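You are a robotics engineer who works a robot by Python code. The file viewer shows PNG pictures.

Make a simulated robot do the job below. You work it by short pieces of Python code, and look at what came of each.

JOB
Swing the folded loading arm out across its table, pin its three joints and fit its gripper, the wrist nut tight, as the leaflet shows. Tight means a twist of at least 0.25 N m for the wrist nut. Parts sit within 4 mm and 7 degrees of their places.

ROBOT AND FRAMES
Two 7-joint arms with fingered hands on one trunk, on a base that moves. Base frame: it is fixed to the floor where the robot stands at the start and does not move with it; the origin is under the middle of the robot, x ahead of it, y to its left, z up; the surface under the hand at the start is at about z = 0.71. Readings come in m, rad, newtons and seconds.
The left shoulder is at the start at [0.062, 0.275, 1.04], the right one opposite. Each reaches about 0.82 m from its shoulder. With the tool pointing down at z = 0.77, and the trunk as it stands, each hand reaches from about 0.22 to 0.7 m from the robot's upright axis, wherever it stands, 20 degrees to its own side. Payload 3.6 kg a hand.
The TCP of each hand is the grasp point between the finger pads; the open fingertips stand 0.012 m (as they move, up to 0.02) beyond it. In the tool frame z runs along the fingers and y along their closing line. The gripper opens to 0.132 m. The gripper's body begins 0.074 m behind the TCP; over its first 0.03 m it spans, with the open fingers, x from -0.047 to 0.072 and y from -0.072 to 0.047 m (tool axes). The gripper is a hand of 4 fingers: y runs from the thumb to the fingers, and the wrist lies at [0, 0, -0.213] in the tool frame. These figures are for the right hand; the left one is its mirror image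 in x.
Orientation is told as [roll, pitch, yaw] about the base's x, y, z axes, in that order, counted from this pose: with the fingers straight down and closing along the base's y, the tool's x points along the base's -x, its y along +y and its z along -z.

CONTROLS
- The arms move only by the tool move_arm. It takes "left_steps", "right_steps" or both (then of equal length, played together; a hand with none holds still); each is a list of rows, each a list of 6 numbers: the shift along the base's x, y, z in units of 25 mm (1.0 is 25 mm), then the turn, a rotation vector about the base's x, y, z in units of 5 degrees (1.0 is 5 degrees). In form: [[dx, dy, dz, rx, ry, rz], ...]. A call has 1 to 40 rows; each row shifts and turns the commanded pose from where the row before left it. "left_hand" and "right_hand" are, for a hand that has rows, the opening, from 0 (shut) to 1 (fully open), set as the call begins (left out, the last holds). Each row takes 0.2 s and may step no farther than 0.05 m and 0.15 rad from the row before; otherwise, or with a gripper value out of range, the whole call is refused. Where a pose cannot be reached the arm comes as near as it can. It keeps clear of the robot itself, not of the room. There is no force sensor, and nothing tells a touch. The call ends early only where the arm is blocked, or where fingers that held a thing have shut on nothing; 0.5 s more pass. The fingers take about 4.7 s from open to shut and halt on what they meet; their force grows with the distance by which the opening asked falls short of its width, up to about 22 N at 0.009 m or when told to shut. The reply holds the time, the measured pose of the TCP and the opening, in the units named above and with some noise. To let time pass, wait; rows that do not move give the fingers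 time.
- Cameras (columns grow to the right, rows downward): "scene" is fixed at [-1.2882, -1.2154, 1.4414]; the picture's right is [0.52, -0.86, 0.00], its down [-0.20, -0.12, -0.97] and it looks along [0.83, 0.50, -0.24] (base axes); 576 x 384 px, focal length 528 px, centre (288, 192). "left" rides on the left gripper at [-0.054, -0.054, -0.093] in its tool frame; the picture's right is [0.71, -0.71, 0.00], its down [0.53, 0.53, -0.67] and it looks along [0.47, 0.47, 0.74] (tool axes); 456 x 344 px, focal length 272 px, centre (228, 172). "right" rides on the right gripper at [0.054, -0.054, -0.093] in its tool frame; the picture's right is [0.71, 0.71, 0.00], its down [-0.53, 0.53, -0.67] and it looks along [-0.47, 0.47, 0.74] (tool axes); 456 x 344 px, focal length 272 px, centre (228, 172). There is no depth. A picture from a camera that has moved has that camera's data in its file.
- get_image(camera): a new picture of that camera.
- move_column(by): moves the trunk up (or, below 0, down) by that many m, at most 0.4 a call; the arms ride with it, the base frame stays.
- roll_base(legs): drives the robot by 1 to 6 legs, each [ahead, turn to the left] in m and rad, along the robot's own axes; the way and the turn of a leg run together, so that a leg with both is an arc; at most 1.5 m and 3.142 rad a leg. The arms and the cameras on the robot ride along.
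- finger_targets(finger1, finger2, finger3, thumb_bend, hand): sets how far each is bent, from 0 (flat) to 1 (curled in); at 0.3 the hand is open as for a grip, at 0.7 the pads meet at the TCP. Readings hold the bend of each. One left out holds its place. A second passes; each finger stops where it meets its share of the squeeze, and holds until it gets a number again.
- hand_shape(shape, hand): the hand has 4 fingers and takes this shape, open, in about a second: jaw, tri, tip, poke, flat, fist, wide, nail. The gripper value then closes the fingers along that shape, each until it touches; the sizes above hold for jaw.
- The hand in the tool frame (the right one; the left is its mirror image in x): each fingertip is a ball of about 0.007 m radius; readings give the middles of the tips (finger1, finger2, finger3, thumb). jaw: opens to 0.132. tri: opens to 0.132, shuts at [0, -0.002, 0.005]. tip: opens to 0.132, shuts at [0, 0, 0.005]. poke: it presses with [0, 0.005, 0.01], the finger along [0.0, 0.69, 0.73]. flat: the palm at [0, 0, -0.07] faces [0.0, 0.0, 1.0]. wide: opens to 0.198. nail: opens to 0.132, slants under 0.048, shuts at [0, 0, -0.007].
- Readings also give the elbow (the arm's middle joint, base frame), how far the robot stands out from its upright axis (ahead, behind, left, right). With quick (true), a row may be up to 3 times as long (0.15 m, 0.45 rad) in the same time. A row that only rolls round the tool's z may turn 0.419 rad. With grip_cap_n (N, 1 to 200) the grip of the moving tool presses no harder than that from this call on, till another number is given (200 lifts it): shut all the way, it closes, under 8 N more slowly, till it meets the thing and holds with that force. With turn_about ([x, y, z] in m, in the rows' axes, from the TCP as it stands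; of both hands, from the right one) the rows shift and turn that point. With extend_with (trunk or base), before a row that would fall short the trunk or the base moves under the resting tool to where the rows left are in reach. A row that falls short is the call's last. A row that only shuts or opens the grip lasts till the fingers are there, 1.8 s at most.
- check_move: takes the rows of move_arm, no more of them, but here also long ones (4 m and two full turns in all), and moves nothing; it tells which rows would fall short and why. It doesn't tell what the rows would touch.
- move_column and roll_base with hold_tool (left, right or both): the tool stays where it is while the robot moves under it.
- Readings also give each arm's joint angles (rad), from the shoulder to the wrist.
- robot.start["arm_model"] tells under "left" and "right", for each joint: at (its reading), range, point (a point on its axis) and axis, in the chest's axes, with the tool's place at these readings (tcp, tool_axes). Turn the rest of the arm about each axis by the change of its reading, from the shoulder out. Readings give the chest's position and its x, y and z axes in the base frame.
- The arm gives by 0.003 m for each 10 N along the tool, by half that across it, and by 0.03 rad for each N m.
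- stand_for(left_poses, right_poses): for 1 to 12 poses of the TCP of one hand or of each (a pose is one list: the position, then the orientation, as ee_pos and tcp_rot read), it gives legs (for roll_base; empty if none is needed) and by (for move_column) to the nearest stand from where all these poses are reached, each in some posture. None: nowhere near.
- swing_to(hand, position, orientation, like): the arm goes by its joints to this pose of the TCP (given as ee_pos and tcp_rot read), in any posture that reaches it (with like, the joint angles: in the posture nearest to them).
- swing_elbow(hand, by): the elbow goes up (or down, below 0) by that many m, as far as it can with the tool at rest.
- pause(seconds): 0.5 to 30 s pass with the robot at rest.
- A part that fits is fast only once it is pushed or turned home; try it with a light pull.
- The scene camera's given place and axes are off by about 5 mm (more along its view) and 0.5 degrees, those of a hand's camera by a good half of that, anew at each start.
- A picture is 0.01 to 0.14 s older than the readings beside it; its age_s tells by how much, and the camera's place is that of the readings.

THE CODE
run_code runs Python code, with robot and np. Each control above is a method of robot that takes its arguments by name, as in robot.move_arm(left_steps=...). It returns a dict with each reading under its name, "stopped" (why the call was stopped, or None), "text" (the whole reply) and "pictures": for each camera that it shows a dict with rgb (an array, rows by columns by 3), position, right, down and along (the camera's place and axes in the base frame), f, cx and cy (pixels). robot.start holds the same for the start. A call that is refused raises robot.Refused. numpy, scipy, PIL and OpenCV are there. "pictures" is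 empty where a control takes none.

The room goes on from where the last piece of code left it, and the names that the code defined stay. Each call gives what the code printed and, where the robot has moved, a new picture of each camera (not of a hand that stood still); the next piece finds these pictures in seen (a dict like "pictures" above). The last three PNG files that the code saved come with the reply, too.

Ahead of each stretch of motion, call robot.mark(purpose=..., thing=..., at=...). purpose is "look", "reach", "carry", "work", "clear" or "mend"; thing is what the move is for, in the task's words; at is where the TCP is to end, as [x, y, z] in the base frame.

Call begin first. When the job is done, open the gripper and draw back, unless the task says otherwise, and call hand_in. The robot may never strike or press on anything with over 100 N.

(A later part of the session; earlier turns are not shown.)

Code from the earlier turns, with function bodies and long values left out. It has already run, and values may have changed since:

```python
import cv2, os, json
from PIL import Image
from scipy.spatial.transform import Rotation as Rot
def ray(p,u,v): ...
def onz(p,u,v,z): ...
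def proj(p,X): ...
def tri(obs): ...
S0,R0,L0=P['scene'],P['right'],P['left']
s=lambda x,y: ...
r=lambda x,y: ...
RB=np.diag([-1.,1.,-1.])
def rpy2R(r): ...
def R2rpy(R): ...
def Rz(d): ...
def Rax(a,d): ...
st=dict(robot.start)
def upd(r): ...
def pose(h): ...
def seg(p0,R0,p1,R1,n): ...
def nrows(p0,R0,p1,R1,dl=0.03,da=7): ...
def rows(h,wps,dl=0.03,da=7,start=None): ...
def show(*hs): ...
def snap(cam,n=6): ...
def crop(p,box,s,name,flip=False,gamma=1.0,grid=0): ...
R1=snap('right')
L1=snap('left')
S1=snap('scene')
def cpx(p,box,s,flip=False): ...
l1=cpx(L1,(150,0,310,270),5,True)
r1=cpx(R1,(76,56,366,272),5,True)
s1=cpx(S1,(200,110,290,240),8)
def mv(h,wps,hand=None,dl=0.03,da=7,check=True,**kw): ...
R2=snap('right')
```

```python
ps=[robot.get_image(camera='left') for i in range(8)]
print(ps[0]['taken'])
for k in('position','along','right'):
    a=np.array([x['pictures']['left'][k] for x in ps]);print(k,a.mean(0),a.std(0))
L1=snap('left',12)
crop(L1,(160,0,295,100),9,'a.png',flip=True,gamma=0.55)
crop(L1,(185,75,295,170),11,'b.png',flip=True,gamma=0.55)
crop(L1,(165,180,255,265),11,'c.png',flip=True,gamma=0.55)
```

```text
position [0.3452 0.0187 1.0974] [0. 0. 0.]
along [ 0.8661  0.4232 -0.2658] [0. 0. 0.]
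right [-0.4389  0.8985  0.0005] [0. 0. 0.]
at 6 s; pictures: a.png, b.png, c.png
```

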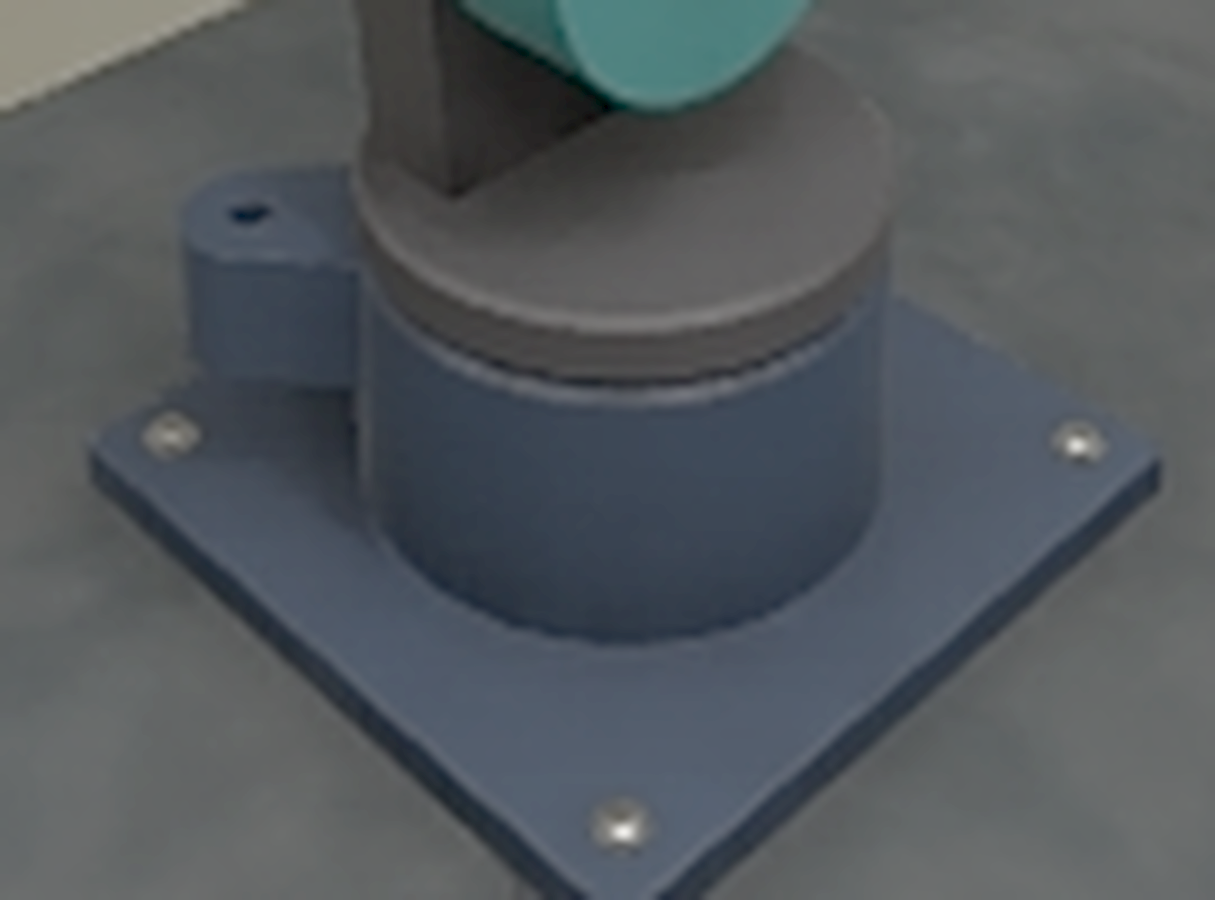

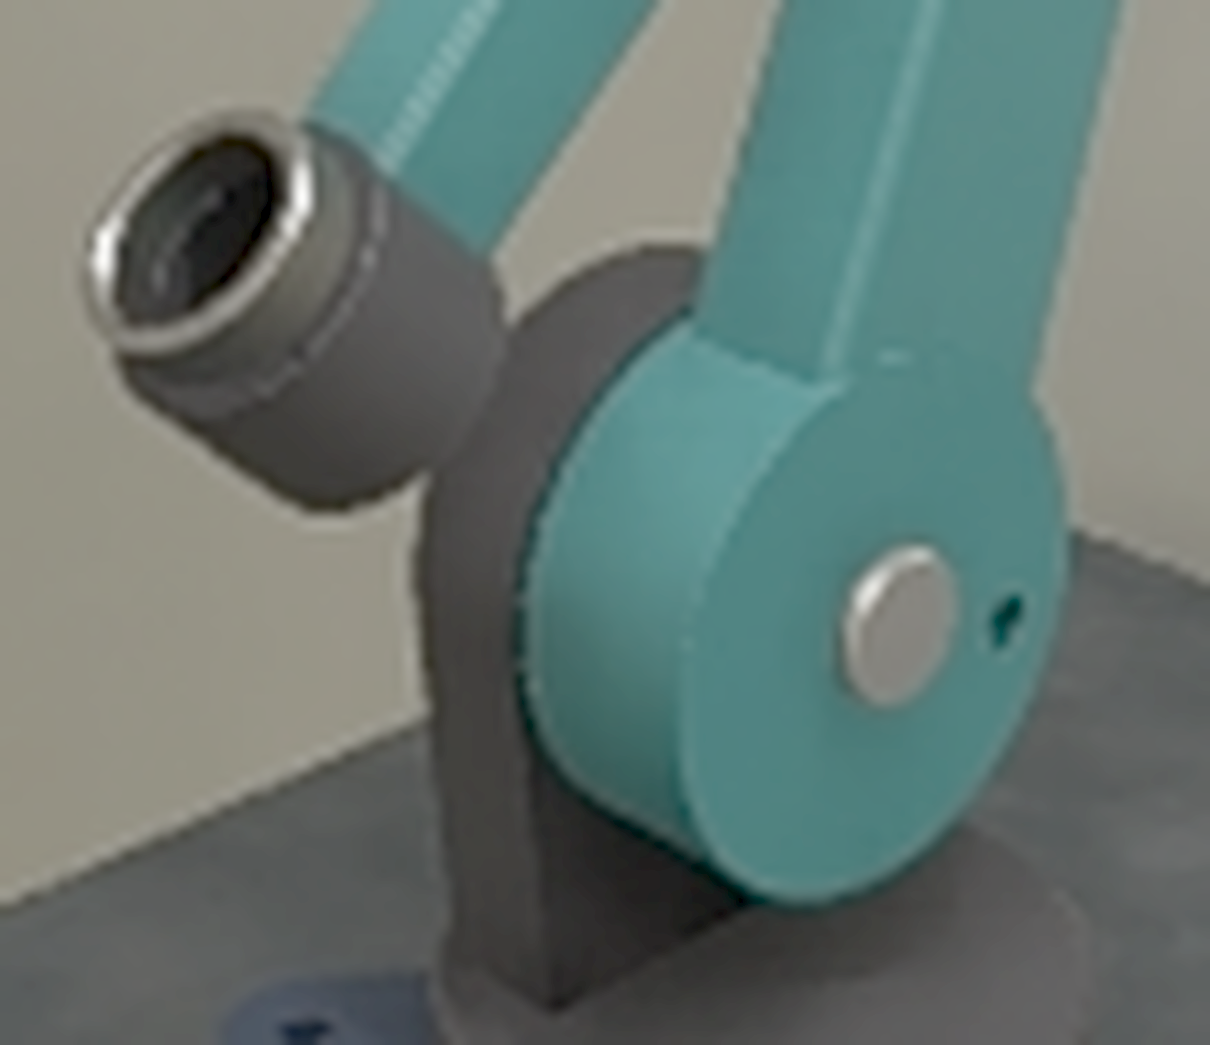

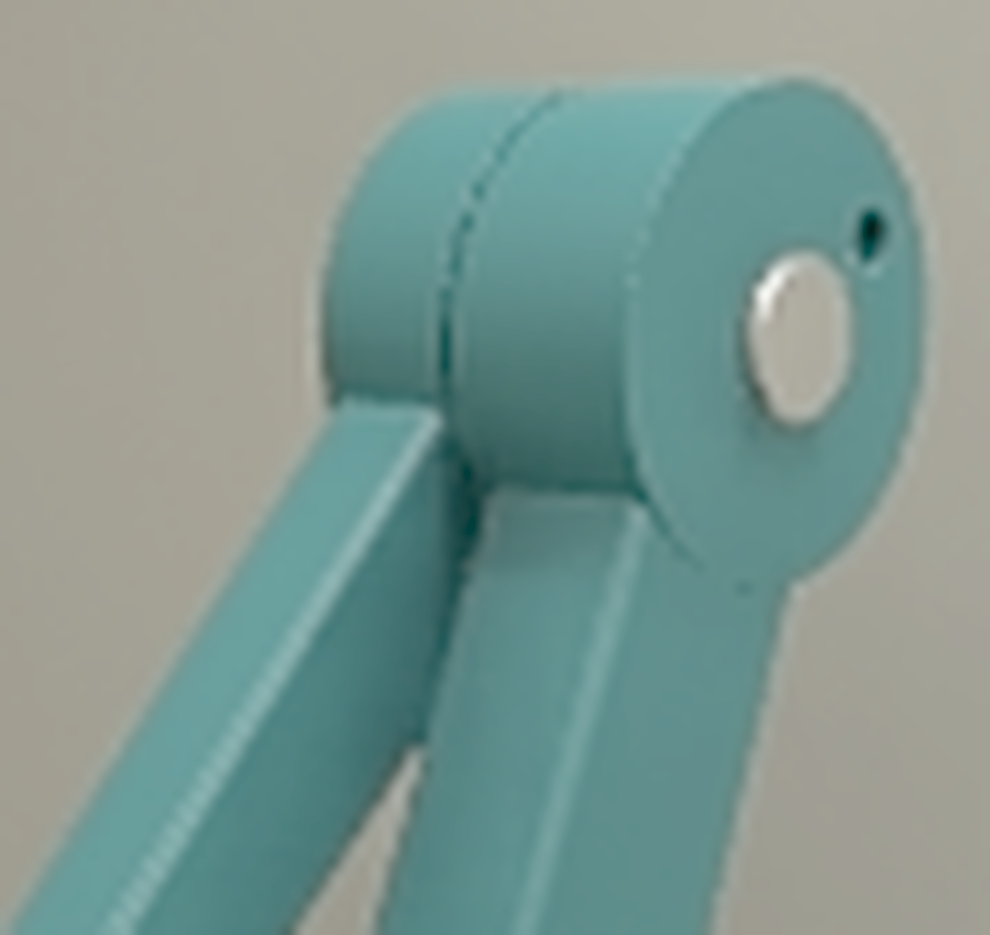

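```python
from scipy.optimize import least_squares
for p,c in((S0,'S'),(S1,'S'),(R0,'R'),(R1,'R'),(R2,'R'),(L0,'L'),(L1,'L')): p['cam']=c
# name: (value, prior sigma)
PRI=dict(cx=(.753,.03),cy=(.213,.03),psi=(-109.3,3),zp=(.72,.01),hs=(.07,.003),hp=(.08,.005),rc=(.055,.01),zc=(.775,.02),zt=(.79,.02),
 lx=(-.052,.01),ly=(-.052,.01),zs=(.865,.03),y0=(-.022,.01),y1=(0.0,.01),y2=(.034,.01),rs=(.05,.01),re=(.04,.01),L1=(.24,.03),L2=(.22,.03),yc=(-.02,.01),
 cap=(.003,.002),hsr=(.034,.01),hsa=(80,30),her=(.026,.01),hea=(35,30),rk=(.019,.005),hk=(.026,.01),yk=(-.011,.01),
 th0=(-90,30),al0=(110,20),be0=(-45,20))
for c,sp,sa in(('L',.003,.3),('R',.003,.3),('S',.007,.6)):
    for i in range(3): PRI[f'{c}t{i}']=(0,sp);PRI[f'{c}r{i}']=(0,sa)
M={k:v[0] for k,v in PRI.items()}
def cal(p,m=None):
    m=m or M;c=p['cam'];A=np.stack([p['right'],p['down'],p['along']],1)
    U,_,Vt=np.linalg.svd(A);A=U@Vt
    q=dict(p);q['position']=p['position']+A@np.array([m[f'{c}t{i}'] for i in range(3)])
    B=A@Rot.from_rotvec(np.radians([m[f'{c}r{i}'] for i in range(3)])).as_matrix()
    q['right'],q['down'],q['along']=B.T;return q
def H(R,t): T=np.eye(4);T[:3,:3]=R;T[:3,3]=t;return T
def rz(d): c,s_=np.cos(np.radians(d)),np.sin(np.radians(d));return np.array([[c,-s_,0],[s_,c,0],[0,0,1]])
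def el(d): c,s_=np.cos(np.radians(d)),np.sin(np.radians(d));return np.array([[c,0,-s_],[0,1,0],[s_,0,c]])
def g(m,k): return m[k] if isinstance(k,str) else k
def FT(m): return H(rz(m['psi']),[m['cx'],m['cy'],0])
def FU(m,th): return FT(m)@H(rz(g(m,th)),[0,0,0])
def FA(m,th,al): return FU(m,th)@H(el(g(m,al)),[0,0,m['zs']])
def FF(m,th,al,be): return FA(m,th,al)@H(el(g(m,be)-g(m,al)),[m['L1'],0,0])
def ap(T,X): return np.array(X,float)@T[:3,:3].T+T[:3,3]
tt=np.linspace(0,2*np.pi,181)
def cz(T,c,r): return ap(T,np.array(c)+r*np.stack([np.cos(tt),np.sin(tt),0*tt],1))
def cy_(T,c,r): return ap(T,np.array(c)+r*np.stack([np.cos(tt),0*tt,np.sin(tt)],1))
def pol(r,a): return r*np.cos(np.radians(a)),r*np.sin(np.radians(a))
OBS=[]
def opt(name,fn,o,sig=0.4): OBS.append((name,'p',fn,o[0],np.array(o[1:]),sig))
def ocv(name,fn,cp,pts,sig=0.5):
    a=[cp(*q) for q in pts];OBS.append((name,'c',fn,a[0][0],np.array([x[1:] for x in a]),sig))
def sdist(C,U):
    A=C[:-1];D=C[1:]-A;L=np.maximum((D**2).sum(1),1e-12)
    W=U[:,None]-A[None];t=np.clip((W*D).sum(2)/L,0,1);E=W-t[...,None]*D;d=np.linalg.norm(E,axis=2);i=d.argmin(1);j=np.arange(len(U))
    return d[j,i]*np.sign(D[i,0]*W[j,i,1]-D[i,1]*W[j,i,0])
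def res1(o,m,cache):
    name,k,fn,p,U,sig=o
    if id(p) not in cache: cache[id(p)]=cal(p,m)
    C=proj(cache[id(p)],fn(m))
    return (C-U) if k=='p' else sdist(C,U)
def addp(k,v,s): PRI[k]=(v,s);M[k]=v
def fit(free=None,verbose=True,pr=None):
    ks=free or list(PRI)
    def f(x):
        m=dict(M);m.update({k:PRI[k][0]+v*PRI[k][1] for k,v in zip(ks,x)});c={}
        return np.concatenate([res1(o,m,c)/o[5] for o in OBS]+[x])
    r=least_squares(f,[(M[k]-PRI[k][0])/PRI[k][1] for k in ks],loss='soft_l1',f_scale=2,max_nfev=30)
    sd=np.sqrt(np.diag(np.linalg.inv(r.jac.T@r.jac)))
    M.update({k:PRI[k][0]+v*PRI[k][1] for k,v in zip(ks,r.x)})
    print('; '.join(f'{k} {M[k]:.4f}±{s_*PRI[k][1]:.4f}' for k,s_ in zip(ks,sd) if (pr is None and not k.startswith('_')) or (pr and k in pr)))
    c={}
    if verbose: print(' | '.join(f'{o[0]}/{o[3]["cam"]} {np.sqrt(np.mean(res1(o,M,c)**2)):.2f}' for o in OBS))
def freept(name,obs,sig=0.5):
    X,_=tri(obs)
    for i in range(3): addp(f'_{name}{i}',X[i],.05)
    for o in obs: opt(name,lambda m,n=name:np.array([m[f'_{n}{i}'] for i in range(3)]),o,sig)
def fp(n): return np.array([M[f'_{n}{i}'] for i in range(3)])
la=cpx(L1,(160,0,295,100),9,True);lb=cpx(L1,(185,75,295,170),11,True);lc=cpx(L1,(165,180,255,265),11,True)
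scr=lambda a,b:(lambda m:ap(FT(m),[a*m['hs'],b*m['hs'],m['zp']+.001]))
cor=lambda a,b:(lambda m:ap(FT(m),[a*m['hp'],b*m['hp'],m['zp']]))
opt('sc+-',scr(1,-1),la(622,826));opt('sc++',scr(1,1),la(1079,442));opt('sc--',scr(-1,-1),la(171,435))
opt('sc+-',scr(1,-1),r(829,671));opt('sc++',scr(1,1),r(684,712));opt('sc--',scr(-1,-1),r(876,750))
opt('co++',cor(1,1),la(1162,455));opt('co--',cor(-1,-1),la(88,447));opt('co++',cor(1,1),r(666,702),.7);opt('co++',cor(1,1),s1(590,783),.7)
ocv('colbot',lambda m:cz(FT(m),[0,0,m['zp']],m['rc']),la,[(400,562),(500,622),(620,643),(750,620),(850,557)])
ocv('coltop',lambda m:cz(FT(m),[0,0,m['zc']],m['rc']),la,[(410,330),(500,376),(620,396),(750,375),(850,318)])
ocv('disctop',lambda m:cz(FT(m),[0,0,m['zt']],m['rc']),la,[(352,175),(400,256),(500,308),(620,328),(750,308),(850,250),(895,160),(850,80)])
opt('lug',lambda m:ap(FT(m),[m['lx'],m['ly'],m['zc']]),la(249,213))
A0=lambda m:FA(m,'th0','al0');F0=lambda m:FF(m,'th0','al0','be0')
ocv('shub2',lambda m:cy_(A0(m),[0,m['y2'],0],m['rs']),lb,[(800,420),(735,510),(692,630),(686,760),(730,870),(800,902),(900,865),(1000,755),(1058,620),(1066,520),(1045,420)])
ocv('shub1',lambda m:cy_(A0(m),[0,m['y1'],0],m['rs']),lb,[(660,337),(590,415),(543,515),(523,630),(540,745)])
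opt('scap',lambda m:ap(A0(m),[0,m['y2']+m['cap'],0]),lb(904,628))
opt('shole',lambda m:ap(A0(m),[pol(m['hsr'],m['hsa'])[0],m['y2'],pol(m['hsr'],m['hsa'])[1]]),lb(1006,620))
ocv('ehub2',lambda m:cy_(A0(m),[m['L1'],m['y2'],0],m['re']),lc,[(800,78),(710,125),(650,225),(627,350),(645,490),(690,560),(830,560),(895,465),(928,320),(905,180),(860,103)])
ocv('ehub1',lambda m:cy_(A0(m),[m['L1'],m['y1']-.0005,0],m['re']),lc,[(558,97),(518,130),(478,192),(457,265),(446,350)])
ocv('ehub0',lambda m:cy_(A0(m),[m['L1'],m['y0'],0],m['re']),lc,[(420,105),(370,160),(335,235),(323,330)])
opt('ecap',lambda m:ap(A0(m),[m['L1'],m['y2']+m['cap'],0]),lc(803,337));opt('ecap',lambda m:ap(A0(m),[m['L1'],m['y2']+m['cap'],0]),s1(520,192))
opt('ehole',lambda m:ap(A0(m),[m['L1']+pol(m['her'],m['hea'])[0],m['y2'],pol(m['her'],m['hea'])[1]]),lc(871,234))
opt('ehole',lambda m:ap(A0(m),[m['L1']+pol(m['her'],m['hea'])[0],m['y2'],pol(m['her'],m['hea'])[1]]),s1(546,163))
ocv('sock',lambda m:cz(F0(m),[m['L2'],m['yk'],m['hk']],m['rk']),lb,[(240,110),(160,148),(100,220),(86,290),(140,355),(220,325),(290,250),(313,180),(290,128)])
r1=cpx(R1,(76,56,366,272),5,True);r2=cpx(R2,(76,20,366,280),4,True)
freept('pin1',[s(422,699),r(742,346)]);freept('pin2',[s(465,715),r(698,257),(R1,343,27.5)]);freept('pin3',[s(511,732),r(647,153),(R1,298.5,26.5)])
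freept('stud',[s(566,700),r(562,31),(R1,249.5,34.5)]);freept('nut',[s(243,708),r(880,545)])
freept('n8',[r1(1180,530),r2(545,472),(S0,300+657/9,160+478/9)],.7);freept('n7',[r1(820,520),r2(202,513),(S0,300+484/9,160+422/9)],.7)
freept('lnut',[r1(1384,953),r2(802,807),(S0,300+682/9,160+826/9)]);freept('lcap',[r1(1061,332),r2(394,306)]);freept('n9',[r1(147,770),(S0,300+98/9,160+503/9),r(516,402)],.7)
import time;t0=time.time();fit();print(time.time()-t0)
toT=lambda X:ap(np.linalg.inv(FT(M)),X)
for n in('pin1','pin2','pin3','stud','nut'):print(n,fp(n),toT(fp(n)))
```

```text
cx 0.7566±0.0040; cy 0.2176±0.0041; psi -109.5412±0.3270; zp 0.7206±0.0040; hs 0.0711±0.0007; hp 0.0841±0.0008; rc 0.0574±0.0006; zc 0.7794±0.0036; zt 0.7949±0.0035; lx -0.0567±0.0015; ly -0.0571±0.0012; zs 0.8692±0.0031; y0 -0.0365±0.0012; y1 -0.0080±0.0009; y2 0.0282±0.0008; rs 0.0464±0.0006; re 0.0402±0.0007; L1 0.2210±0.0021; L2 0.2141±0.0032; yc -0.0200±0.0100; cap 0.0034±0.0006; hsr 0.0322±0.0015; hsa 89.0606±1.5994; her 0.0277±0.0012; hea 34.1728±2.1029; rk 0.0198±0.0006; hk 0.0312±0.0078; yk -0.0147±0.0087; th0 -89.0935±0.7045; al0 110.5667±0.4342; be0 -43.4074±1.8420; Lt0 0.0011±0.0024; Lr0 0.0338±0.2223; Lt1 0.0006±0.0025; Lr1 0.1233±0.2513; Lt2 -0.0018±0.0026; Lr2 0.0540±0.1807; Rt0 0.0006±0.0013; Rr0 -0.2645±0.1998; Rt1 0.0016±0.0021; Rr1 -0.0597±0.1807; Rt2 0.0018±0.0019; Rr2 0.1785±0.1767; St0 0.0012±0.0061; Sr0 -0.7817±0.1629; St1 -0.0000±0.0063; Sr1 0.3635±0.1645; St2 0.0027±0.0065; Sr2 0.0215±0.2583
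sc+-/L 0.08 | sc++/L 0.21 | sc--/L 0.30 | sc+-/R 0.05 | sc++/R 0.19 | sc--/R 0.11 | co++/L 0.47 | co--/L 0.40 | co++/R 1.08 | co++/S 0.25 | colbot/L 0.32 | coltop/L 0.10 | disctop/L 0.19 | lug/L 0.02 | shub2/L 0.19 | shub1/L 0.17 | scap/L 0.13 | shole/L 0.01 | ehub2/L 0.25 | ehub1/L 0.09 | ehub0/L 0.10 | ecap/L 0.13 | ecap/S 0.17 | ehole/L 0.02 | ehole/S 0.04 | sock/L 0.17 | pin1/S 0.21 | pin1/R 0.08 | pin2/S 0.11 | pin2/R 0.30 | pin2/R 0.17 | pin3/S 0.06 | pin3/R 0.19 | pin3/R 0.14 | stud/S 0.13 | stud/R 0.10 | stud/R 0.06 | nut/S 0.17 | nut/R 0.08 | n8/R 0.11 | n8/R 0.07 | n8/S 0.15 | n7/R 0.29 | n7/R 0.24 | n7/S 0.19 | lnut/R 0.12 | lnut/R 0.10 | lnut/S 0.02 | lcap/R 0.07 | lcap/R 0.06 | n9/R 0.39 | n9/S 0.05 | n9/R 0.42
2.5258970260620117
pin1 [ 0.4744 -0.1548  0.792 ] [ 0.4454 -0.1414  0.792 ]
pin2 [ 0.4564 -0.2051  0.7915] [ 0.4988 -0.1415  0.7915]
pin3 [ 0.4393 -0.2561  0.7913] [ 0.5526 -0.1406  0.7913]
stud [ 0.4191 -0.3146  0.8325] [ 0.6145 -0.1401  0.8325]
nut [0.5373 0.0701 0.7311] [ 0.2125 -0.1574  0.7311]
at 6 s; pictures: none, as the robot has not moved
```

```python
AM=robot.start['arm_model']
def rod(a,t):
    K=np.array([[0,-a[2],a[1]],[a[2],0,-a[0]],[-a[1],a[0],0]]);return np.eye(3)+np.sin(t)*K+(1-np.cos(t))*K@K
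AMn={h:{k:np.array(v,float) for k,v in AM[h].items()} for h in AM}
def fk(h,q):
    a=AMn[h];R=np.eye(3);t=np.zeros(3);pts=[];axs=[]
    for i in range(7):
        ax=a['axis'][i]/np.linalg.norm(a['axis'][i]);pts.append(R@a['point'][i]+t);axs.append(R@ax)
        Ri=rod(ax,q[i]-a['at'][i]);t=t+R@(a['point'][i]-Ri@a['point'][i]);R=R@Ri
    return R@a['tcp']+t,R@a['tool_axes'].T,np.array(pts),np.array(axs)
def chest_now(): return H(np.array(st['chest axes']).T,st['chest position'])
C0=H(np.array(robot.start['chest axes']).T,[0.023,0,1.017])
for h in('left','right'):
    p,R,pts,_=fk(h,st[h+'_joint angles']);print(ap(chest_now(),p),np.degrees(R2rpy(chest_now()[:3,:3]@R)),ap(chest_now(),pts[[1,3,5]]))
def ik(h,C,p,R,q0,it=80,mid=0.05):
    Ci=np.linalg.inv(C);p=ap(Ci,p);R=Ci[:3,:3]@R;q=np.array(q0,float);lo,hi=AMn[h]['range'].T
    for i in range(it):
        pp,RR,pts,axs=fk(h,q);e=np.r_[p-pp,0.25*Rot.from_matrix(R@RR.T).as_rotvec()]
        J=np.vstack([np.cross(axs,pp-pts).T,0.25*axs.T]);Jp=J.T@np.linalg.inv(J@J.T+2e-4*np.eye(6))
        z=-((q-(lo+hi)/2)/((hi-lo)/2))**7*mid*10*(i<it-10)
        dq=Jp@e+(np.eye(7)-Jp@J)@z;dq*=min(1,0.3/max(np.abs(dq).max(),1e-9));q=np.clip(q+dq,lo,hi)
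    return q,np.linalg.norm(e),np.minimum(q-lo,hi-q).min(),ap(C,pts[3])
def unit(v): v=np.array(v,float);return v/np.linalg.norm(v)
def tool(h,z,cam):
    # tool axes from the finger direction z and the side on which the camera lies
    z=unit(z);c=unit(np.array(cam,float)-z*(z@np.array(cam,float)));B=np.stack([c,np.cross(z,c),z],1)
    ct=unit([1 if h=='right' else -1,-1,0]);A=np.stack([ct,np.cross([0,0,1],ct),[0,0,1]],1);return B@A.T
def W(T,p,R): return ap(T,p),T[:3,:3]@R
def stand(X,Y,hd=0,col=0): return FT(M)@H(rz(90+hd),[X,Y,col])@C0
T=FT(M)
def keyposes():
    K={}
    for nm,cam in(('up',[-1,0,0]),('-Y',[0,-1,0]),('+Y',[0,1,0]),('dn',[1,0,0])):
        K['sock '+nm]=('right',[W(FF(M,th,'al0','be0'),[M['L2'],-.022,.01],tool('right',[0,0,-1],cam)) for th in(-90,-45,0)])
    z1=rz(20)@np.array([0,np.sin(.55),-np.cos(.55)]);Rp1=tool('right',z1,rz(20)@np.array([-1,-np.cos(.55),-np.sin(.55)]))
    K['pin1']=('right',[W(T,[.445,-.141,.78],Rp1),W(T,[.2,-.141,.88],Rp1),W(T,[-.057,-.057,.87],Rp1),W(T,[-.057,-.057,.81],Rp1)])
    Rv=tool('right',[0,0,-1],[0,-1,0])
    for nm,cam in(('dn',[0,0,-1]),('+X',[1,0,0]),('-X',[-1,0,0])):
        Rh=tool('right',[0,1,0],cam)
        K['pin2 '+nm]=('right',[W(T,[.5,-.141,.785],Rv),W(T,[-.026,-.10,.888],Rh),W(T,[-.026,-.05,.888],Rh)])
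        K['pin3 '+nm]=('right',[W(T,[.553,-.141,.785],Rv),W(T,[.127,-.11,1.078],Rh),W(T,[.127,-.055,1.078],Rh)])
    K['grip']=('right',[W(T,[.615,-.14,.8],Rv),W(T,[.21,-.157,.725],Rv),W(T,[.341,-.022,1.1],Rv),W(T,[.341,-.022,1.18],Rv)])
    for nm,cam in(('elb',[1,0,0]),('-Y',[0,-1,0]),('+Y',[0,1,0])):
        K['upper '+nm]=('left',[W(FA(M,0,al),[.14,.01,.005],tool('left',[0,0,-1],cam)) for al in(110,82,55)])
    return K
for S_ in((.06,-.58,0,0),(.10,-.58,0,0.05)):
    print('STAND',S_)
    for k,(h,ps) in keyposes().items():
        q=st[h+'_joint angles'];out=[]
        for p,R in ps:
            q,e,mg,elb=ik(h,stand(*S_),p,R,q);out.append(f'e{e*1000:.0f} m{mg:.2f} q4 {q[3]:.2f} q6 {q[5]:.2f} q7 {q[6]:.2f}')
        print(k,' | '.join(out))
```

```text
[0.4488 0.0696 1.0639] [  24.4726   22.3872 -103.9722] [[0.0599 0.2717 1.0472]
 [0.3025 0.3056 1.2426]
 [0.3455 0.0194 1.2431]]
[ 0.405  -0.452   1.0272] [  0.0455  -0.0689 -73.8575] [[ 0.0634 -0.2762  1.0393]
 [ 0.1513 -0.5567  1.1479]
 [ 0.4049 -0.4519  1.24  ]]
STAND (0.06, -0.58, 0, 0)
sock up e15 m0.00 q4 1.57 q6 -2.01 q7 3.00 | e0 m0.17 q4 1.90 q6 -1.83 q7 2.63 | e0 m0.69 q4 1.32 q6 -1.31 q7 1.69
sock -Y e0 m0.43 q4 1.60 q6 -1.58 q7 2.53 | e0 m0.58 q4 1.93 q6 -1.06 q7 1.66 | e0 m0.70 q4 1.32 q6 -1.30 q7 0.12
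sock +Y e0 m0.64 q4 1.60 q6 -1.36 q7 -0.52 | e0 m0.58 q4 1.93 q6 -0.96 q7 -1.43 | e0 m0.00 q4 1.32 q6 -1.44 q7 -3.00
sock dn e0 m0.64 q4 1.60 q6 -1.36 q7 1.05 | e0 m0.58 q4 1.93 q6 -0.97 q7 0.14 | e0 m0.70 q4 1.32 q6 -1.30 q7 -1.45
pin1 e0 m0.28 q4 2.23 q6 -0.65 q7 0.63 | e0 m0.17 q4 2.34 q6 -1.25 q7 1.36 | e0 m0.65 q4 1.37 q6 -1.22 q7 1.27 | e0 m0.60 q4 1.36 q6 -1.19 q7 1.30
pin2 dn e0 m0.68 q4 1.84 q6 -1.29 q7 -0.23 | e0 m0.26 q4 1.69 q6 -1.53 q7 0.34 | e0 m0.31 q4 1.56 q6 -1.49 q7 0.45
pin3 dn e0 m0.73 q4 1.73 q6 -1.28 q7 -0.41 | e0 m0.17 q4 2.35 q6 -1.74 q7 1.57 | e0 m0.32 q4 2.19 q6 -1.67 q7 1.35
pin2 +X e0 m0.68 q4 1.84 q6 -1.29 q7 -0.23 | e0 m0.25 q4 1.69 q6 -1.76 q7 0.22 | e0 m0.26 q4 1.57 q6 -1.75 q7 -0.05
pin3 +X e0 m0.73 q4 1.73 q6 -1.28 q7 -0.41 | e0 m0.17 q4 2.35 q6 -1.73 q7 0.00 | e0 m0.32 q4 2.19 q6 -1.67 q7 -0.21
pin2 -X e0 m0.68 q4 1.84 q6 -1.29 q7 -0.23 | e0 m0.24 q4 1.68 q6 -1.51 q7 1.89 | e0 m0.29 q4 1.56 q6 -1.45 q7 1.98
pin3 -X e0 m0.73 q4 1.73 q6 -1.28 q7 -0.41 | e0 m0.20 q4 2.31 q6 -1.70 q7 1.14 | e0 m0.35 q4 2.16 q6 -1.60 q7 1.26
grip e0 m0.69 q4 1.56 q6 -1.31 q7 -0.62 | e0 m0.59 q4 1.92 q6 -1.28 q7 0.60 | e0 m0.17 q4 0.91 q6 -1.84 q7 -0.35 | e39 m0.00 q4 0.21 q6 -2.01 q7 -0.69
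upper elb e0 m0.73 q4 1.11 q6 1.27 q7 -2.10 | e0 m0.85 q4 1.20 q6 1.16 q7 -1.81 | e0 m0.84 q4 1.08 q6 1.16 q7 -1.62
upper -Y e122 m0.00 q4 1.12 q6 1.67 q7 -3.00 | e68 m0.00 q4 1.19 q6 1.49 q7 -3.00 | e30 m0.00 q4 1.07 q6 1.41 q7 -3.00
upper +Y e885 m0.00 q4 2.51 q6 2.01 q7 -2.23 | e279 m0.00 q4 0.92 q6 -1.22 q7 -3.00 | e225 m0.00 q4 0.89 q6 -1.11 q7 -3.00
STAND (0.1, -0.58, 0, 0.05)
sock up e64 m0.00 q4 1.42 q6 -1.86 q7 3.00 | e0 m0.26 q4 1.82 q6 -1.75 q7 2.52 | e0 m0.74 q4 1.28 q6 -1.26 q7 1.69
sock -Y e0 m0.39 q4 1.44 q6 -1.61 q7 2.49 | e0 m0.66 q4 1.85 q6 -1.10 q7 1.70 | e0 m0.78 q4 1.28 q6 -1.22 q7 0.11
sock +Y e0 m0.53 q4 1.45 q6 -1.35 q7 -0.50 | e0 m0.66 q4 1.86 q6 -0.95 q7 -1.33 | e4 m0.00 q4 1.28 q6 -1.32 q7 -3.00
sock dn e0 m0.53 q4 1.45 q6 -1.35 q7 1.07 | e0 m0.66 q4 1.85 q6 -0.96 q7 0.23 | e0 m0.79 q4 1.28 q6 -1.22 q7 -1.46
pin1 e0 m0.27 q4 2.24 q6 -0.72 q7 0.89 | e0 m0.23 q4 2.28 q6 -1.27 q7 1.49 | e0 m0.47 q4 1.18 q6 -1.18 q7 1.25 | e0 m0.41 q4 1.12 q6 -1.15 q7 1.25
pin2 dn e0 m0.64 q4 1.87 q6 -1.22 q7 -0.08 | e0 m0.20 q4 1.42 q6 -1.55 q7 0.57 | e0 m0.24 q4 1.29 q6 -1.51 q7 0.70
pin3 dn e0 m0.73 q4 1.78 q6 -1.21 q7 -0.26 | e0 m0.26 q4 2.23 q6 -1.74 q7 1.76 | e0 m0.30 q4 2.09 q6 -1.71 q7 1.52
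pin2 +X e0 m0.64 q4 1.87 q6 -1.22 q7 -0.08 | e0 m0.14 q4 1.43 q6 -1.87 q7 -0.13 | e0 m0.26 q4 1.29 q6 -1.56 q7 -0.82
pin3 +X e0 m0.73 q4 1.78 q6 -1.21 q7 -0.26 | e0 m0.28 q4 2.23 q6 -1.73 q7 0.20 | e0 m0.31 q4 2.09 q6 -1.70 q7 -0.04
pin2 -X e0 m0.64 q4 1.87 q6 -1.22 q7 -0.08 | e0 m0.18 q4 1.42 q6 -1.51 q7 2.11 | e0 m0.20 q4 1.29 q6 -1.44 q7 2.20
pin3 -X e0 m0.73 q4 1.78 q6 -1.21 q7 -0.26 | e0 m0.28 q4 2.21 q6 -1.62 q7 1.32 | e0 m0.37 q4 2.06 q6 -1.54 q7 1.43
grip e0 m0.79 q4 1.65 q6 -1.22 q7 -0.48 | e0 m0.73 q4 1.79 q6 -1.26 q7 0.65 | e0 m0.28 q4 1.09 q6 -1.73 q7 -0.19 | e0 m0.10 q4 0.74 q6 -1.91 q7 -0.35
upper elb e0 m0.59 q4 0.99 q6 1.41 q7 -2.20 | e0 m0.78 q4 1.18 q6 1.23 q7 -1.92 | e0 m0.85 q4 1.16 q6 1.16 q7 -1.69
upper -Y e151 m0.00 q4 1.00 q6 1.77 q7 -3.00 | e95 m0.00 q4 1.18 q6 1.56 q7 -3.00 | e47 m0.00 q4 1.16 q6 1.43 q7 -3.00
upper +Y e508 m0.00 q4 1.98 q6 2.01 q7 -0.69 | e502 m0.00 q4 1.98 q6 2.01 q7 -0.59 | e570 m0.00 q4 1.91 q6 2.01 q7 -0.43
at 6 s; pictures: none, as the robot has not moved
```

```python
crop(L0,(200,0,400,150),5,'a.png')
crop(S1,(100,230,400,384),4,'b.png',gamma=0.7)
for z in(0.03,0.1,0.2,0.3):
    print(z,[onz(cal(L0),u,v,z)[:2] for u,v in((228,45),(252,22),(256,38),(311,10),(283,140))])
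Sc=cal(S1)
for z in(0.1,0.2,0.3):print('estop',onz(Sc,222,367,z))
print(tri([(Sc,222,367),(cal(L0),311,10)]))
print('back leg foot',toT(onz(Sc,268,311,0)))
print('table edge',[toT(onz(cal(L0),u,v,.71)) for u,v in((100,92),(268,3),(0,143))],[toT(onz(cal(R0),u/3,v/3,.71)) for u,v in((945,0),(1060,520),(850,820),(460,745))],toT(onz(Sc,337,284,.71)))
```

```text
0.03 [array([0.2308, 0.2318]), array([0.2251, 0.1136]), array([0.1735, 0.1391]), array([ 0.1052, -0.0605]), array([-0.276,  0.354])]
0.1 [array([0.246 , 0.2169]), array([0.2406, 0.1061]), array([0.1924, 0.1301]), array([ 0.1284, -0.0569]), array([-0.2287,  0.3314])]
0.2 [array([0.2677, 0.1956]), array([0.2629, 0.0955]), array([0.2193, 0.1172]), array([ 0.1615, -0.0518]), array([-0.1611,  0.2991])]
0.3 [array([0.2895, 0.1743]), array([0.2851, 0.0849]), array([0.2462, 0.1042]), array([ 0.1945, -0.0467]), array([-0.0936,  0.2667])]
estop [0.35   0.0959 0.1   ]
estop [ 0.228  -0.0019  0.2   ]
estop [ 0.106  -0.0997  0.3   ]
(array([ 0.1747, -0.0476,  0.2444]), [array([0.6, 0.1]), array([-0.3,  0.9])])
back leg foot [-0.1941  0.2577  0.    ]
table edge [array([ 0.0258, -0.2879,  0.71  ]), array([ 0.3214, -0.2873,  0.71  ]), array([-0.2205, -0.2853,  0.71  ])] [array([ 0.5308, -0.2875,  0.71  ]), array([ 0.1571, -0.2854,  0.71  ]), array([-0.2177,  0.0006,  0.71  ]), array([0.1012, 0.3073, 0.71  ])] [ 0.8981 -0.2895  0.71  ]
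at 6 s; pictures: a.png, b.png
```

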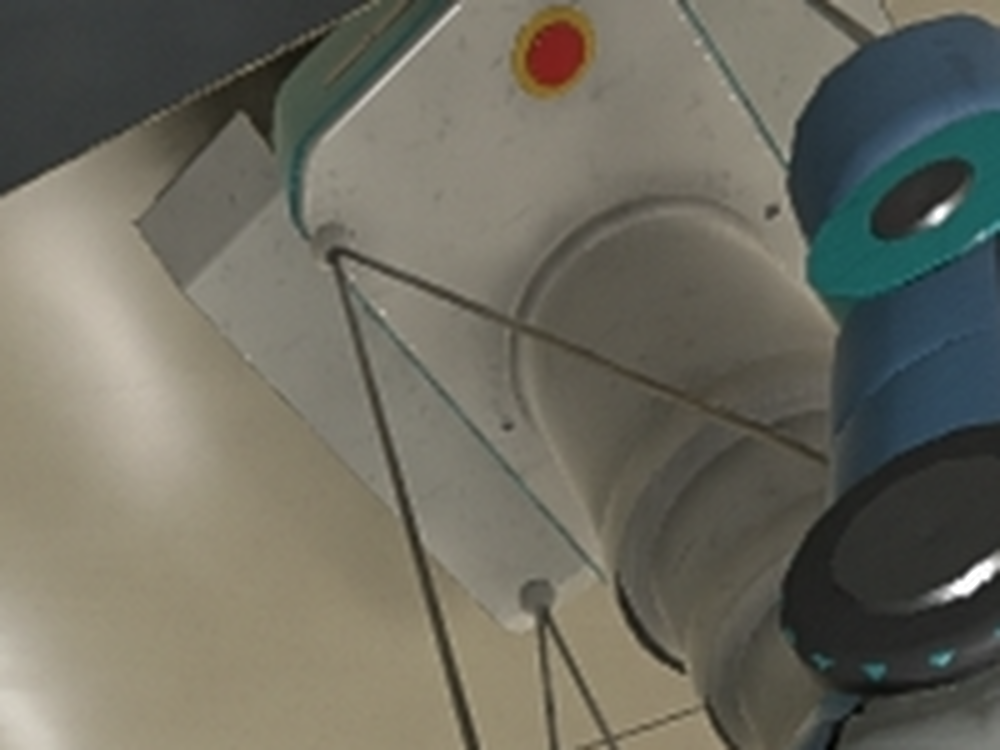

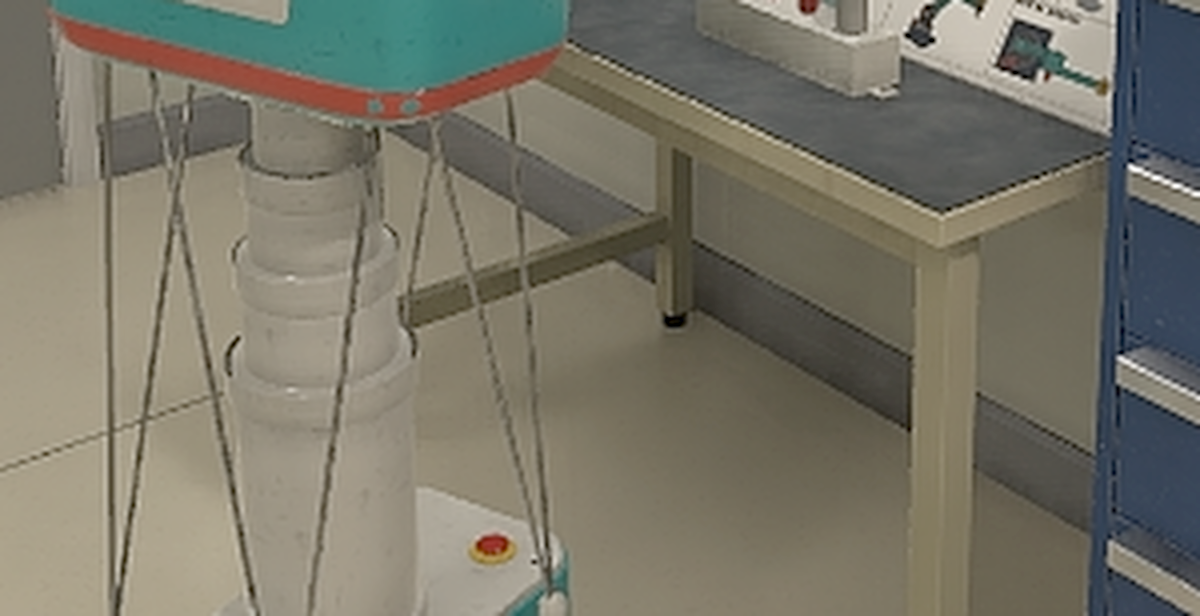

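```python
def dirv(az,dn): a,d=np.radians([az,dn]);return np.array([np.cos(a)*np.cos(d),np.sin(a)*np.cos(d),-np.sin(d)])
pl,Rl=np.array([.45,.26,.87]),tool('left',dirv(-58,0),[0,0,1])
pr,Rr=np.array([.36,-.16,1.04]),tool('right',dirv(42,62),[0,0,-1])
print(ik('left',C0,pl,Rl,st['left_joint angles']));print(ik('right',C0,pr,Rr,st['right_joint angles']))
n=max(nrows(*pose('left'),pl,Rl),nrows(*pose('right'),pr,Rr));print(n)
ll=rows('left',[(pl,Rl,n)]);rr=rows('right',[(pr,Rr,n)])
print(robot.check_move(left_steps=ll,right_steps=rr)['text'])
def trace(h,rs,start=None):
    p,R=start or pose(h);out=[]
    for r_ in rs:
        p=p+np.array(r_[:3])*.025;R=Rot.from_rotvec(np.radians(np.array(r_[3:])*5)).as_matrix()@R;out.append((p,R))
    return out
q=st['left_joint angles']
for p,R in trace('left',ll)[::3]:
    q,e,mg,elb=ik('left',C0,p,R,q,it=30);print(p,R[:,2],q,round(e,4),elb)
```

```text
(array([ 0.0527,  0.8007,  0.0625,  2.0382, -1.0714,  0.7504, -1.8855]), np.float64(1.3694024622220482e-16), np.float64(0.47509344607503357), array([0.0646, 0.5073, 0.799 ]))
(array([ 1.9387,  1.3869, -1.0649,  2.3165,  1.935 , -1.329 , -0.0514]), np.float64(1.8033867106386337e-16), np.float64(0.19679296048836825), array([ 0.2288, -0.5053,  1.1731]))
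21
every row is in reach
left fingertips at the last pose, as now bent (base frame): [[0.497, 0.282, 0.922], [0.497, 0.283, 0.819], [0.41, 0.228, 0.819], [0.41, 0.227, 0.922]]
right fingertips at the last pose, as now bent (base frame): [[0.293, -0.151, 1.011], [0.36, -0.091, 1.059], [0.428, -0.168, 1.059], [0.361, -0.228, 1.011]]
[0.4484 0.08   1.0512] [ 0.4503  0.1672 -0.8771] [ 2.3718  0.7825 -1.5833  1.8077 -1.3268  1.5327 -1.9549] 0.0 [0.2835 0.3246 1.2604]
[0.4486 0.107  1.0241] [ 0.3607 -0.0671 -0.9303] [ 2.1916  0.9972 -1.4801  1.9369 -1.3173  1.3778 -1.8027] 0.0 [0.2881 0.3984 1.2212]
[0.4489 0.134  0.9969] [ 0.3027 -0.3151 -0.8995] [ 1.9693  1.2119 -1.3723  2.0533 -1.3051  1.1744 -1.7082] 0.0 [0.2718 0.4673 1.1729]
[0.4491 0.161  0.9697] [ 0.2835 -0.5456 -0.7887] [ 1.7047  1.4101 -1.2743  2.138  -1.2468  0.9107 -1.6967] 0.0 [0.2349 0.5221 1.1273]
[0.4494 0.188  0.9425] [ 0.3055 -0.7298 -0.6116] [ 1.3735  1.5604 -1.1602  2.1767 -1.0596  0.616  -1.8313] 0.0 [0.1905 0.5575 1.0911]
[0.4496 0.215  0.9153] [ 0.366  -0.8448 -0.3904] [ 0.7415  1.556  -0.7075  2.1539 -0.7547  0.4565 -2.1004] 0.0 [0.151  0.5795 1.0301]
[0.4498 0.242  0.8881] [ 0.4574 -0.8761 -0.1528] [ 0.1939  1.2114 -0.1905  2.0867 -0.8291  0.541  -2.06  ] 0.0 [0.1005 0.5699 0.9042]
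at 6 s; pictures: scene
```

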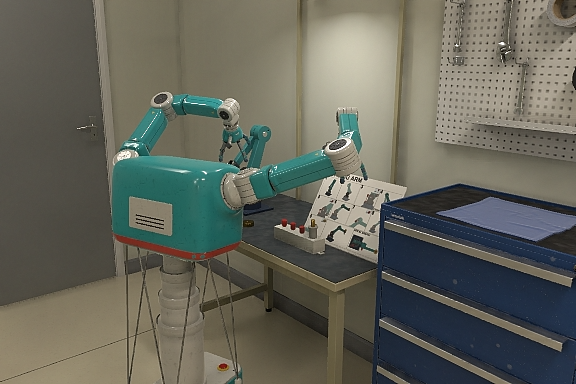

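```python
T=FT(M)
robot.mark(purpose='reach',thing='loading arm',at=[float(x) for x in ap(T,[.22,-.22,1.04])])
upd(robot.move_arm(left_steps=ll,right_steps=rr));show('left','right')
R3=snap('right');L3=snap('left');R3['cam']='R';L3['cam']='L'
def legs_to(X,Y,hd):
    T=FT(M);tg=ap(T,[X,Y,0])[:2];x,y,a=st['robot x, y, heading'];d=tg-[x,y];b=np.arctan2(d[1],d[0]);fin=np.radians(M['psi']+90+hd)
    wrap=lambda t:float((t+np.pi)%(2*np.pi)-np.pi)
    return [[0,wrap(b-a)],[float(np.linalg.norm(d)),0],[0,wrap(fin-b)]]
lg=legs_to(.06,-.58,0);print(lg,st['stands out'])
if st['stopped'] is None:
    r_=upd(robot.roll_base(legs=lg));print(r_['text'])
crop(R3,(0,0,456,344),2,'a.png');crop(L3,(0,0,456,344),2,'b.png')
```

```text
t 10.9 stopped None
left [0.4518, 0.2606, 0.8705] [-89.6 -45.   31.9] w 0.1318 bend [0.3, 0.3, 0.3, 0.3] q [0.143, 1.297, -0.342, 2.053, -0.103, 0.424, -2.669] elb [0.0862, 0.5811, 0.9205]
right [0.3581, -0.1602, 1.0397] [ 20.7 -19.4  -7. ] w 0.1321 bend [0.3, 0.3, 0.3, 0.3] q [1.991, 1.403, -1.117, 2.321, 1.948, -1.309, -0.051] elb [0.2214, -0.5062, 1.1786]
[[0, 1.0809942439210385], [0.40420081262107355, 0], [0, -1.4200521188116206]] [0.509, 0.25, 0.652, 0.568]
time: 20.3
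left_ee_pos: [0.7182, 0.4759, 0.8687]
left_tcp_rot: [-1.563, -0.786, 0.202]
left_gripper_width: 0.1318
left_shape: jaw
left_bend: [0.3, 0.3, 0.3, 0.3]
left_fingertips: [[-0.0733, 0.0002, 0.0047], [0.0003, 0.072, 0.0051], [0.0733, -0.0003, 0.005], [0.0008, -0.0731, 0.0046]]
left_joint angles: [0.147, 1.293, -0.349, 2.056, -0.11, 0.419, -2.667]
left_elbow: [0.4875, 0.9013, 0.9211]
right_ee_pos: [0.4875, 0.1145, 1.0404]
right_tcp_rot: [0.36, -0.341, -0.473]
right_gripper_width: 0.1321
right_shape: jaw
right_bend: [0.3, 0.3, 0.3, 0.3]
right_fingertips: [[0.0721, -0.0002, 0.0053], [-0.0008, 0.0719, 0.0051], [-0.0717, -0.0005, 0.0051], [0.0, -0.0733, 0.005]]
right_joint angles: [1.988, 1.407, -1.114, 2.323, 1.948, -1.309, -0.054]
right_elbow: [0.239, -0.1622, 1.1821]
trunk travel left (down, up): [-0.293, 0.382]
robot x, y, heading: [0.2064, 0.3885, -0.351]
stands out: [0.509, 0.26, 0.652, 0.569]
chest position: [0.2264, 0.3821, 1.0164]
chest axes: [[0.9343, -0.3418, -0.1015], [0.3435, 0.9391, 0.0], [0.0953, -0.0349, 0.9948]]
at 20 s; pictures: scene, right, left, a.png, b.png
```

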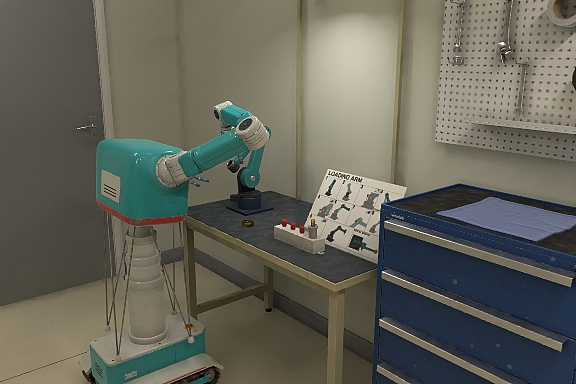

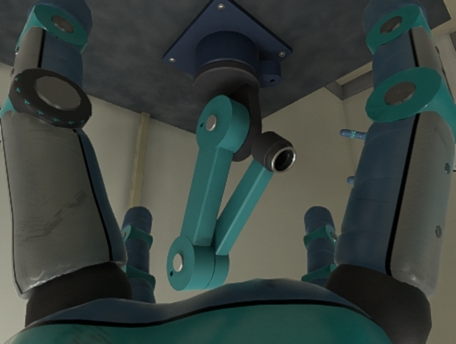

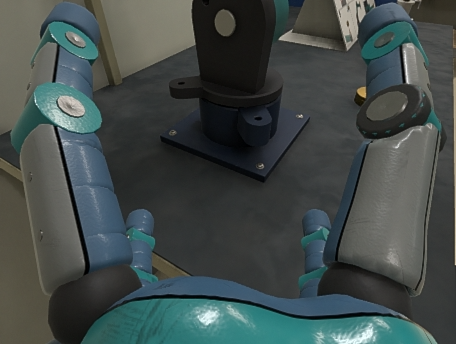

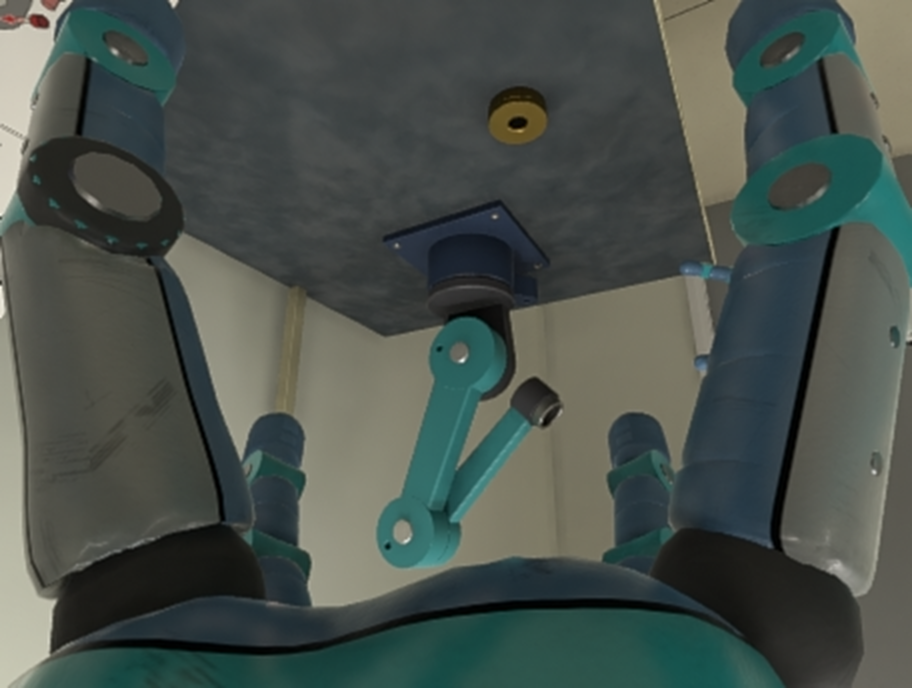

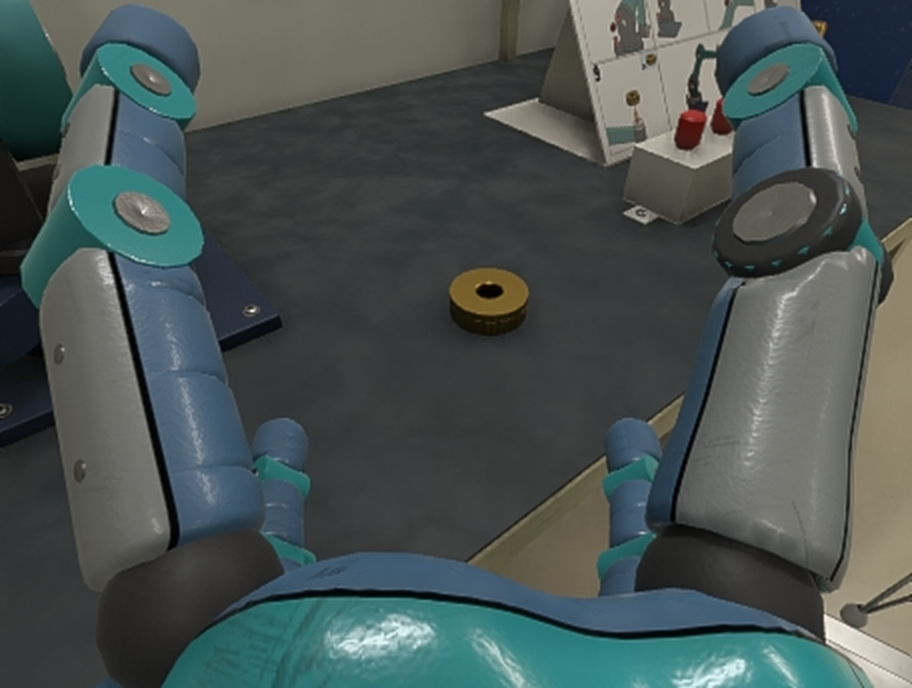

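```python
_snap=snap
def snap(cam,n=8):
    q=_snap(cam,n);q['cam']=cam[0].upper();return q
R4=snap('right',12);L4=snap('left',12);S4=snap('scene')
crop(L4,(150,0,320,190),6,'a.png',gamma=0.55)
crop(R4,(155,0,305,180),7,'b.png',flip=True,gamma=0.5)
crop(R4,(155,170,305,300),7,'c.png',flip=True,gamma=0.5)
print(toT([*st['robot x, y, heading'][:2],0]))
```

```text
[ 0.023  -0.5757  0.    ]
at 20 s; pictures: a.png, b.png, c.png
```

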